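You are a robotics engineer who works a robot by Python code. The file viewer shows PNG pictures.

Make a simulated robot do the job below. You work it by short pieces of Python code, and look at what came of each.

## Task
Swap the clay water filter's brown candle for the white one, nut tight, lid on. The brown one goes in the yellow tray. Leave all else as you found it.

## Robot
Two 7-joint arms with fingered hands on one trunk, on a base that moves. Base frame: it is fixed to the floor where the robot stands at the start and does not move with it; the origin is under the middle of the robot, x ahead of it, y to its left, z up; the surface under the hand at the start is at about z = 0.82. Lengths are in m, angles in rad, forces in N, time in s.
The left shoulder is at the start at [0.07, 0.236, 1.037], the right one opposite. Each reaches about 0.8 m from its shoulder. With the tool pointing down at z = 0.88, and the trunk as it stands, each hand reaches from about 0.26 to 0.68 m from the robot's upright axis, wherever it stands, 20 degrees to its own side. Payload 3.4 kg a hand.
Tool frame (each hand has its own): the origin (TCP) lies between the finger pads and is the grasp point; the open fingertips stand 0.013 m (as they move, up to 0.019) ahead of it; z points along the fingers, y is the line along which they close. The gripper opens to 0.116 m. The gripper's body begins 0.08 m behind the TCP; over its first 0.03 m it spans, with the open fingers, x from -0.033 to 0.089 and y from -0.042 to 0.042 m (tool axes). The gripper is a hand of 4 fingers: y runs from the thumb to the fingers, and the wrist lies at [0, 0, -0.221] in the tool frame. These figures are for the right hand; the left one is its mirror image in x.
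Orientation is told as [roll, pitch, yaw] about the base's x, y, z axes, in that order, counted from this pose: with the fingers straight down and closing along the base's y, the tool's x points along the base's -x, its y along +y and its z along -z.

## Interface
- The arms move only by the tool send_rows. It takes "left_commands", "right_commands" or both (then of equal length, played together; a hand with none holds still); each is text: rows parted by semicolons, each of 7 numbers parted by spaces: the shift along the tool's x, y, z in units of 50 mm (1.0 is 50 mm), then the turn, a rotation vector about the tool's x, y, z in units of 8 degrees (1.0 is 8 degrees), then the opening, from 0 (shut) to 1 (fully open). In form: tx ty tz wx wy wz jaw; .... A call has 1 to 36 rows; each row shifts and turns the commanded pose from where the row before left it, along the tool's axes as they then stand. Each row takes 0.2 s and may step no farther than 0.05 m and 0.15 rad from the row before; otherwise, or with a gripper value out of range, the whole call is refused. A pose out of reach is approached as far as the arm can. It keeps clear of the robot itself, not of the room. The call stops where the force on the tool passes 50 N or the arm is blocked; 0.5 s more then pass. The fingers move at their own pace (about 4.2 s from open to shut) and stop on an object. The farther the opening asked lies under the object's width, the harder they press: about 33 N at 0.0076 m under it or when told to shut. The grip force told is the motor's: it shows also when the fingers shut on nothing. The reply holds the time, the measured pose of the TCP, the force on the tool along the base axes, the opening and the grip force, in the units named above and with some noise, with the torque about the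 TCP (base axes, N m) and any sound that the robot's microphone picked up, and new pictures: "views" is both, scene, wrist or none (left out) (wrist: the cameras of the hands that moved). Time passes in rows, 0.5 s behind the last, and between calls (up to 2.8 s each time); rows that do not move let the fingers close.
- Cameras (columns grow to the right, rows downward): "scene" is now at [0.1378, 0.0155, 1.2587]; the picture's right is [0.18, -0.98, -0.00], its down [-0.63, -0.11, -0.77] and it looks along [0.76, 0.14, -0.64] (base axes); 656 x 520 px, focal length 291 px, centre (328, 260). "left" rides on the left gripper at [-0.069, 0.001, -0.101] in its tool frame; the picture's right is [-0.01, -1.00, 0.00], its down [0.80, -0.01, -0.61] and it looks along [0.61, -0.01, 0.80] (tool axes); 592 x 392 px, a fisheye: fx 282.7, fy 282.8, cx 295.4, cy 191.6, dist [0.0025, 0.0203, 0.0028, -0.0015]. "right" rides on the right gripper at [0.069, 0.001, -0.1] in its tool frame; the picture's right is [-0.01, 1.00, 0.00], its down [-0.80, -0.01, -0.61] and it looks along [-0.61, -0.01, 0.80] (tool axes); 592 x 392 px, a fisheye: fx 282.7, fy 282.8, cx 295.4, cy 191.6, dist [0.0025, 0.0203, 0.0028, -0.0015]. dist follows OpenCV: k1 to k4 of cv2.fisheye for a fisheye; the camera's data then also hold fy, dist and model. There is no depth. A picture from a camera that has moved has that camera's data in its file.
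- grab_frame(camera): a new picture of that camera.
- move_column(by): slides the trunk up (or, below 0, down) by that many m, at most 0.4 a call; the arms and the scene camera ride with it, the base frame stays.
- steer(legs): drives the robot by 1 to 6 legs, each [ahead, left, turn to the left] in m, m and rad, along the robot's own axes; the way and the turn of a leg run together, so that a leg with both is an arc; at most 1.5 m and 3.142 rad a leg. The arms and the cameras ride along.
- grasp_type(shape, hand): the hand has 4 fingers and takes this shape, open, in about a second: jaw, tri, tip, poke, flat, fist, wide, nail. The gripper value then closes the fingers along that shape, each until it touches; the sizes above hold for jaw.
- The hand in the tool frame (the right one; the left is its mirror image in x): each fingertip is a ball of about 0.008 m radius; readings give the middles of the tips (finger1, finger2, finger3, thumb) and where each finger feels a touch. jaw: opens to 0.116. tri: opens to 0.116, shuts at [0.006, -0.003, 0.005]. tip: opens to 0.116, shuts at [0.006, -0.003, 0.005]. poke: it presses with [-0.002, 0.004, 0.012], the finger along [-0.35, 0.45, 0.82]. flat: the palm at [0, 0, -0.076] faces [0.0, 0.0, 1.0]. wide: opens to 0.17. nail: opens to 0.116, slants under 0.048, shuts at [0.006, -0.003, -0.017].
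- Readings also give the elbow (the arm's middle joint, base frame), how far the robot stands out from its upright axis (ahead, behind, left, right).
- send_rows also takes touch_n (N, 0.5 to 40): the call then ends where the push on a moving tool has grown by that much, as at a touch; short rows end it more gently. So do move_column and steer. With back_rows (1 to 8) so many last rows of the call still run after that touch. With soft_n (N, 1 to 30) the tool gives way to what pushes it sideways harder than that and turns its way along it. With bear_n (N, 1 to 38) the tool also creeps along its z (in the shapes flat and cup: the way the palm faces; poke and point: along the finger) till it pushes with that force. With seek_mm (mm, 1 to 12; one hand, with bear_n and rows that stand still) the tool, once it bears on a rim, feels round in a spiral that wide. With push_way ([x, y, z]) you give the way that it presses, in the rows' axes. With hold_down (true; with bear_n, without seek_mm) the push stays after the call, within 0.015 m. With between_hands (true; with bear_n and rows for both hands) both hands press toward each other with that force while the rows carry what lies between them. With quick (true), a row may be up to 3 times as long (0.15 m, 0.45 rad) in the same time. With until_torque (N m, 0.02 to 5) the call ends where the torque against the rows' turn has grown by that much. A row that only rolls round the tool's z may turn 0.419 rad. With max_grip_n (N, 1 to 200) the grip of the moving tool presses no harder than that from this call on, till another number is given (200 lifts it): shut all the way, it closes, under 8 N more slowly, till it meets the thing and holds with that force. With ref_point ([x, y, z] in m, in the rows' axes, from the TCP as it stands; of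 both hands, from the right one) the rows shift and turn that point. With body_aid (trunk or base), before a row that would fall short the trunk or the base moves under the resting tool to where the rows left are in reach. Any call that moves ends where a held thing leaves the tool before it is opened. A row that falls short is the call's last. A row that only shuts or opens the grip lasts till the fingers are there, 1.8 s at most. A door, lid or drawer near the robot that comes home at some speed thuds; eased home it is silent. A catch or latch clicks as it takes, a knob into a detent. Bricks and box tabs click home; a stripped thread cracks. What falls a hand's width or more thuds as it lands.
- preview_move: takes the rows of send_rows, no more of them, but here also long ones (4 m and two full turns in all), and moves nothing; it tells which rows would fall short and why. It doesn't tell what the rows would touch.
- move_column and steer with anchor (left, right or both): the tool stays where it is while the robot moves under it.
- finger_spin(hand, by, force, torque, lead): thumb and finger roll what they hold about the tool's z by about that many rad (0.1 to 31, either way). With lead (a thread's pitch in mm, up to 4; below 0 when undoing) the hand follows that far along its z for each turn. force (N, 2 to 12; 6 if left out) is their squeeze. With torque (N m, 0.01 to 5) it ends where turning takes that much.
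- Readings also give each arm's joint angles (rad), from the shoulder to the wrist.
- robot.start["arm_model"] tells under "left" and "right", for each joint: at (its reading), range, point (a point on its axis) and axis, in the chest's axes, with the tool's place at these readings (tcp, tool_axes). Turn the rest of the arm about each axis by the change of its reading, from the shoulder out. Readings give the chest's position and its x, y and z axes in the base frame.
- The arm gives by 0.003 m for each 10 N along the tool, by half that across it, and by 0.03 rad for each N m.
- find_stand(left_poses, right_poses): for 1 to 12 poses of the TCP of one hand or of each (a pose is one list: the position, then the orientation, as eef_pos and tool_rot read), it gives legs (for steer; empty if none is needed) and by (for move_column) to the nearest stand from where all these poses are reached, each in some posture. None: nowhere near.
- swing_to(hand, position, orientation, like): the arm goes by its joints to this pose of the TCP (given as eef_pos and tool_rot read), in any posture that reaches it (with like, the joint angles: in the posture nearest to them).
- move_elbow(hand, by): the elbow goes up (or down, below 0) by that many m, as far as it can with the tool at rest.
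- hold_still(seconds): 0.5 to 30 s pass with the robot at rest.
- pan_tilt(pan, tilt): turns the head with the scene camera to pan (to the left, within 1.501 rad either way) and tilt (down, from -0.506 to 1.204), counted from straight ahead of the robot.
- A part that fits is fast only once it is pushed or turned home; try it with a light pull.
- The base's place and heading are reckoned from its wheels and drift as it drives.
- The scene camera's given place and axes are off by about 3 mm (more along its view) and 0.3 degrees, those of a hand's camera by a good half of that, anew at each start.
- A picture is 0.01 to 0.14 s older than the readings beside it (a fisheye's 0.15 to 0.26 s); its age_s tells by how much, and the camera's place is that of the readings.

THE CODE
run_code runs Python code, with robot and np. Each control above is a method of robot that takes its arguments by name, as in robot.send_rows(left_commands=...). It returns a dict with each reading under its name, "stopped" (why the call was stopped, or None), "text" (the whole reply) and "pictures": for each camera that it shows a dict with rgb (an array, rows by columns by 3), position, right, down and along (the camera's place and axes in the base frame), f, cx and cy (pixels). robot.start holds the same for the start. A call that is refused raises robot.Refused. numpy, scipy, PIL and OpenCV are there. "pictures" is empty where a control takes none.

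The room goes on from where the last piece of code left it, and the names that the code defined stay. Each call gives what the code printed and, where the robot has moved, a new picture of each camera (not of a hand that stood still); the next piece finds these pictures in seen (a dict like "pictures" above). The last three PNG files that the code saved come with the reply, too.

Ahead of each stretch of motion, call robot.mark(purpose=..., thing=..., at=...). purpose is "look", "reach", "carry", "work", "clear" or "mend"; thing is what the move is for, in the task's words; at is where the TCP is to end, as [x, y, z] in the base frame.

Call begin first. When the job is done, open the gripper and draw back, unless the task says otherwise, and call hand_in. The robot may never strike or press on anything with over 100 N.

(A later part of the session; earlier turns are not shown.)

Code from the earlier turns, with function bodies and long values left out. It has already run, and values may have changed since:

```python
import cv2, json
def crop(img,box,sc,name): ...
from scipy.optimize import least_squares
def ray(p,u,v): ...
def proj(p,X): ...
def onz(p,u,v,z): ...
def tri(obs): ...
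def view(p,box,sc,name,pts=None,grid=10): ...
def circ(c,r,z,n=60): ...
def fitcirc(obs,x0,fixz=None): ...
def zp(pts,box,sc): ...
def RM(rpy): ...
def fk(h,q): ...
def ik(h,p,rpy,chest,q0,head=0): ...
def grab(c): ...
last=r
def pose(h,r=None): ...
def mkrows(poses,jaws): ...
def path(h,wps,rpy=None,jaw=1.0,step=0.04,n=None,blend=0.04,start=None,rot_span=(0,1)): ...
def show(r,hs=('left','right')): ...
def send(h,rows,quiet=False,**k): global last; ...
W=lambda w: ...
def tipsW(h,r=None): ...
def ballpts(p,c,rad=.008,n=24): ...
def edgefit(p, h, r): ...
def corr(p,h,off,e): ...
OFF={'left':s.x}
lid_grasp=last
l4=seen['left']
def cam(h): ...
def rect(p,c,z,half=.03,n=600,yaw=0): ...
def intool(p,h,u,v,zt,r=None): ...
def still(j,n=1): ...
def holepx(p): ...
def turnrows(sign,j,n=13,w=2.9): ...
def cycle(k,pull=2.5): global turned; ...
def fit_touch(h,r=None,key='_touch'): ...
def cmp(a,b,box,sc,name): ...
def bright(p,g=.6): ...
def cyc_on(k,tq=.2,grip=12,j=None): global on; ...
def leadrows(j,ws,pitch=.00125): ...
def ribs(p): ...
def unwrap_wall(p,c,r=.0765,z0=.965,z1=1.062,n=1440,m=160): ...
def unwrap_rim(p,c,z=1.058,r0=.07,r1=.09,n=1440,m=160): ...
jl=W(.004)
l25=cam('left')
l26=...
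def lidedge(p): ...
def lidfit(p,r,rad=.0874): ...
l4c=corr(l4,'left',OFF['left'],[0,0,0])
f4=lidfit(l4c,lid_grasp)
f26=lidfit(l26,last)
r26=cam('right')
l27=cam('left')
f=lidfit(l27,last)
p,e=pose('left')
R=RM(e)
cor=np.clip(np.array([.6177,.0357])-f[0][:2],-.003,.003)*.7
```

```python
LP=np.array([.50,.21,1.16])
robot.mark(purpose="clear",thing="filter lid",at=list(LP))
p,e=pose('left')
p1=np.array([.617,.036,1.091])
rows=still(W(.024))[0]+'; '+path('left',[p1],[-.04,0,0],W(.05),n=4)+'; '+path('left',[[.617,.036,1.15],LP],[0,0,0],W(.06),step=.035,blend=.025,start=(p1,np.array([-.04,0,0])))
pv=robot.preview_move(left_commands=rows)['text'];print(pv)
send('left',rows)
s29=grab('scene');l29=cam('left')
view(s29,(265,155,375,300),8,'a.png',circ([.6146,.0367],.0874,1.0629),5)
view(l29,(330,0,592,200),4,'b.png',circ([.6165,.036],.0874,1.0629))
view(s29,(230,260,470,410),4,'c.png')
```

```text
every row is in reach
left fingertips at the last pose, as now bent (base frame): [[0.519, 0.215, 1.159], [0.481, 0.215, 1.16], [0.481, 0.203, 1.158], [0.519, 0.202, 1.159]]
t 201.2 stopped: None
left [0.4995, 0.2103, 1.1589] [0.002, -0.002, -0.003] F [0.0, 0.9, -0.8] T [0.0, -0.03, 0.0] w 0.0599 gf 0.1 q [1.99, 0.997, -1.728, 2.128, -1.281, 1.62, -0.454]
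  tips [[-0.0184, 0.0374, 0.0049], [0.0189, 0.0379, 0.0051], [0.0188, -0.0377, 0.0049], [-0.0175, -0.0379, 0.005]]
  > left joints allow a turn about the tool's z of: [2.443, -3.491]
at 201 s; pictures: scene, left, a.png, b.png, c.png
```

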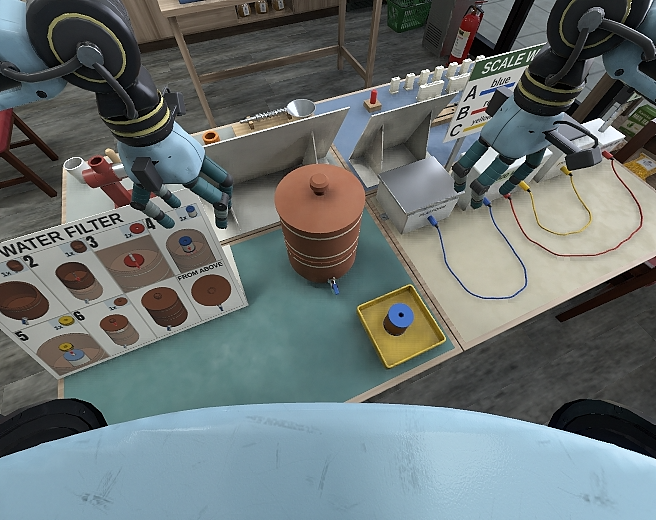

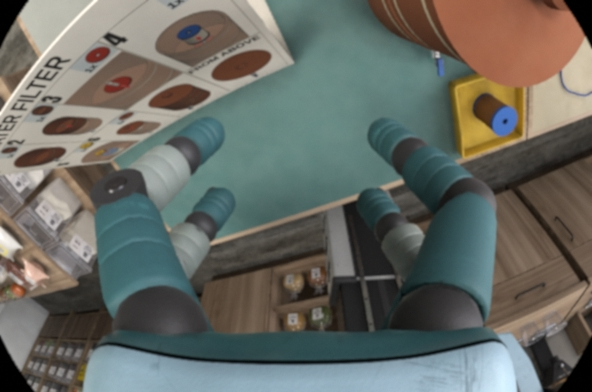

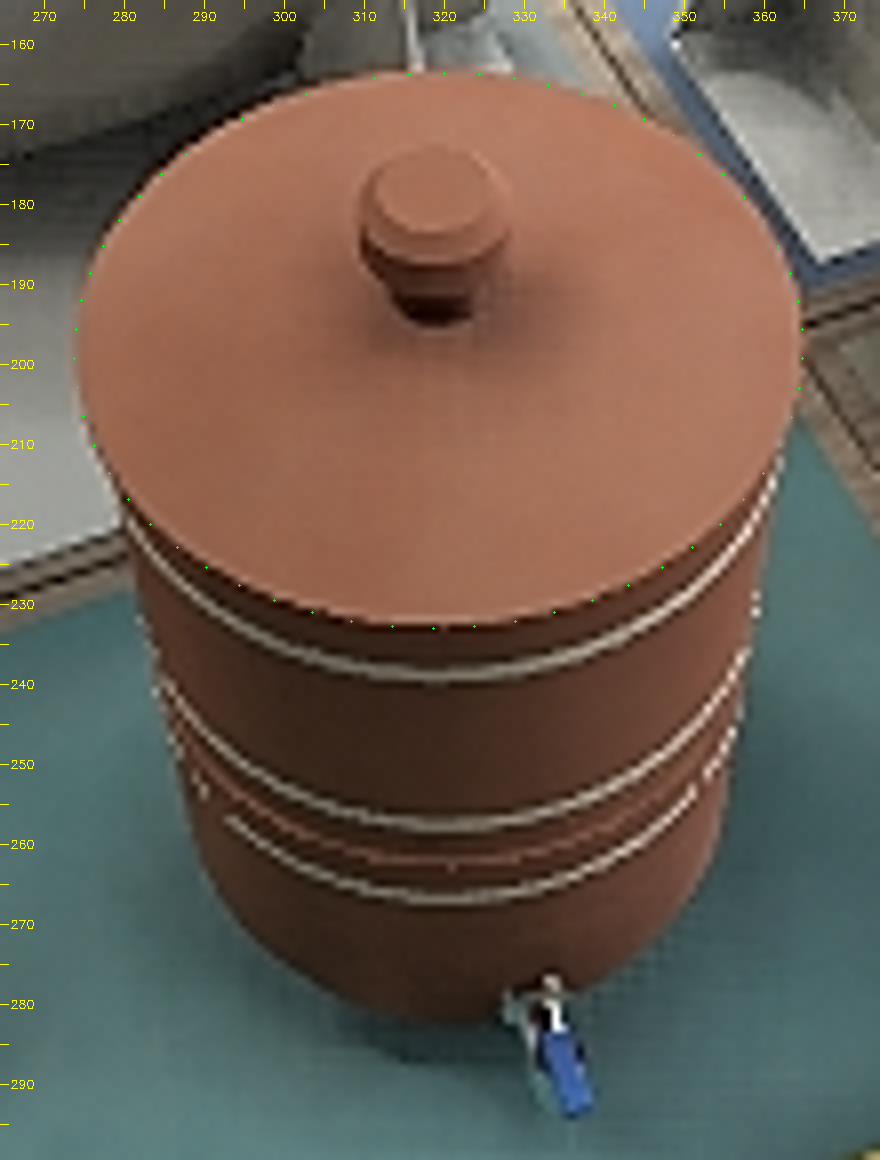

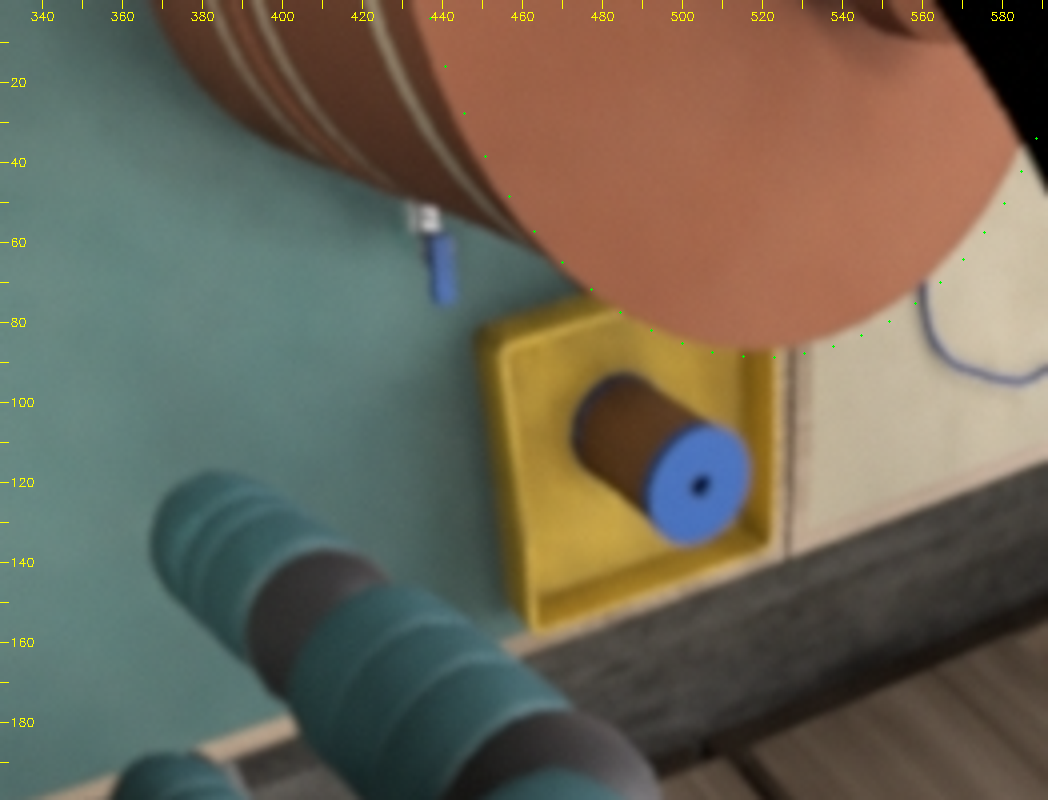

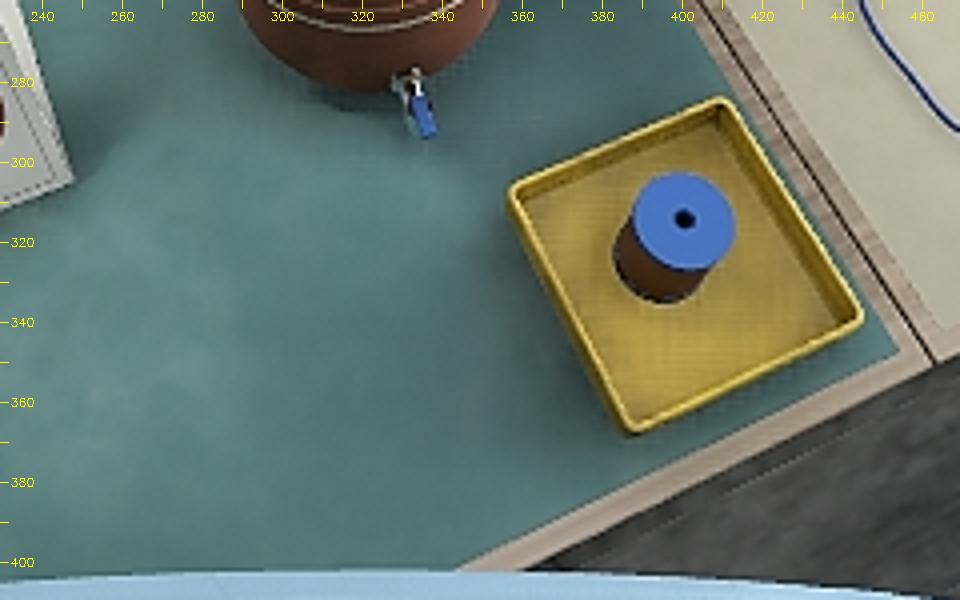

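Request:
hand_in()

```text
Handed in.
```

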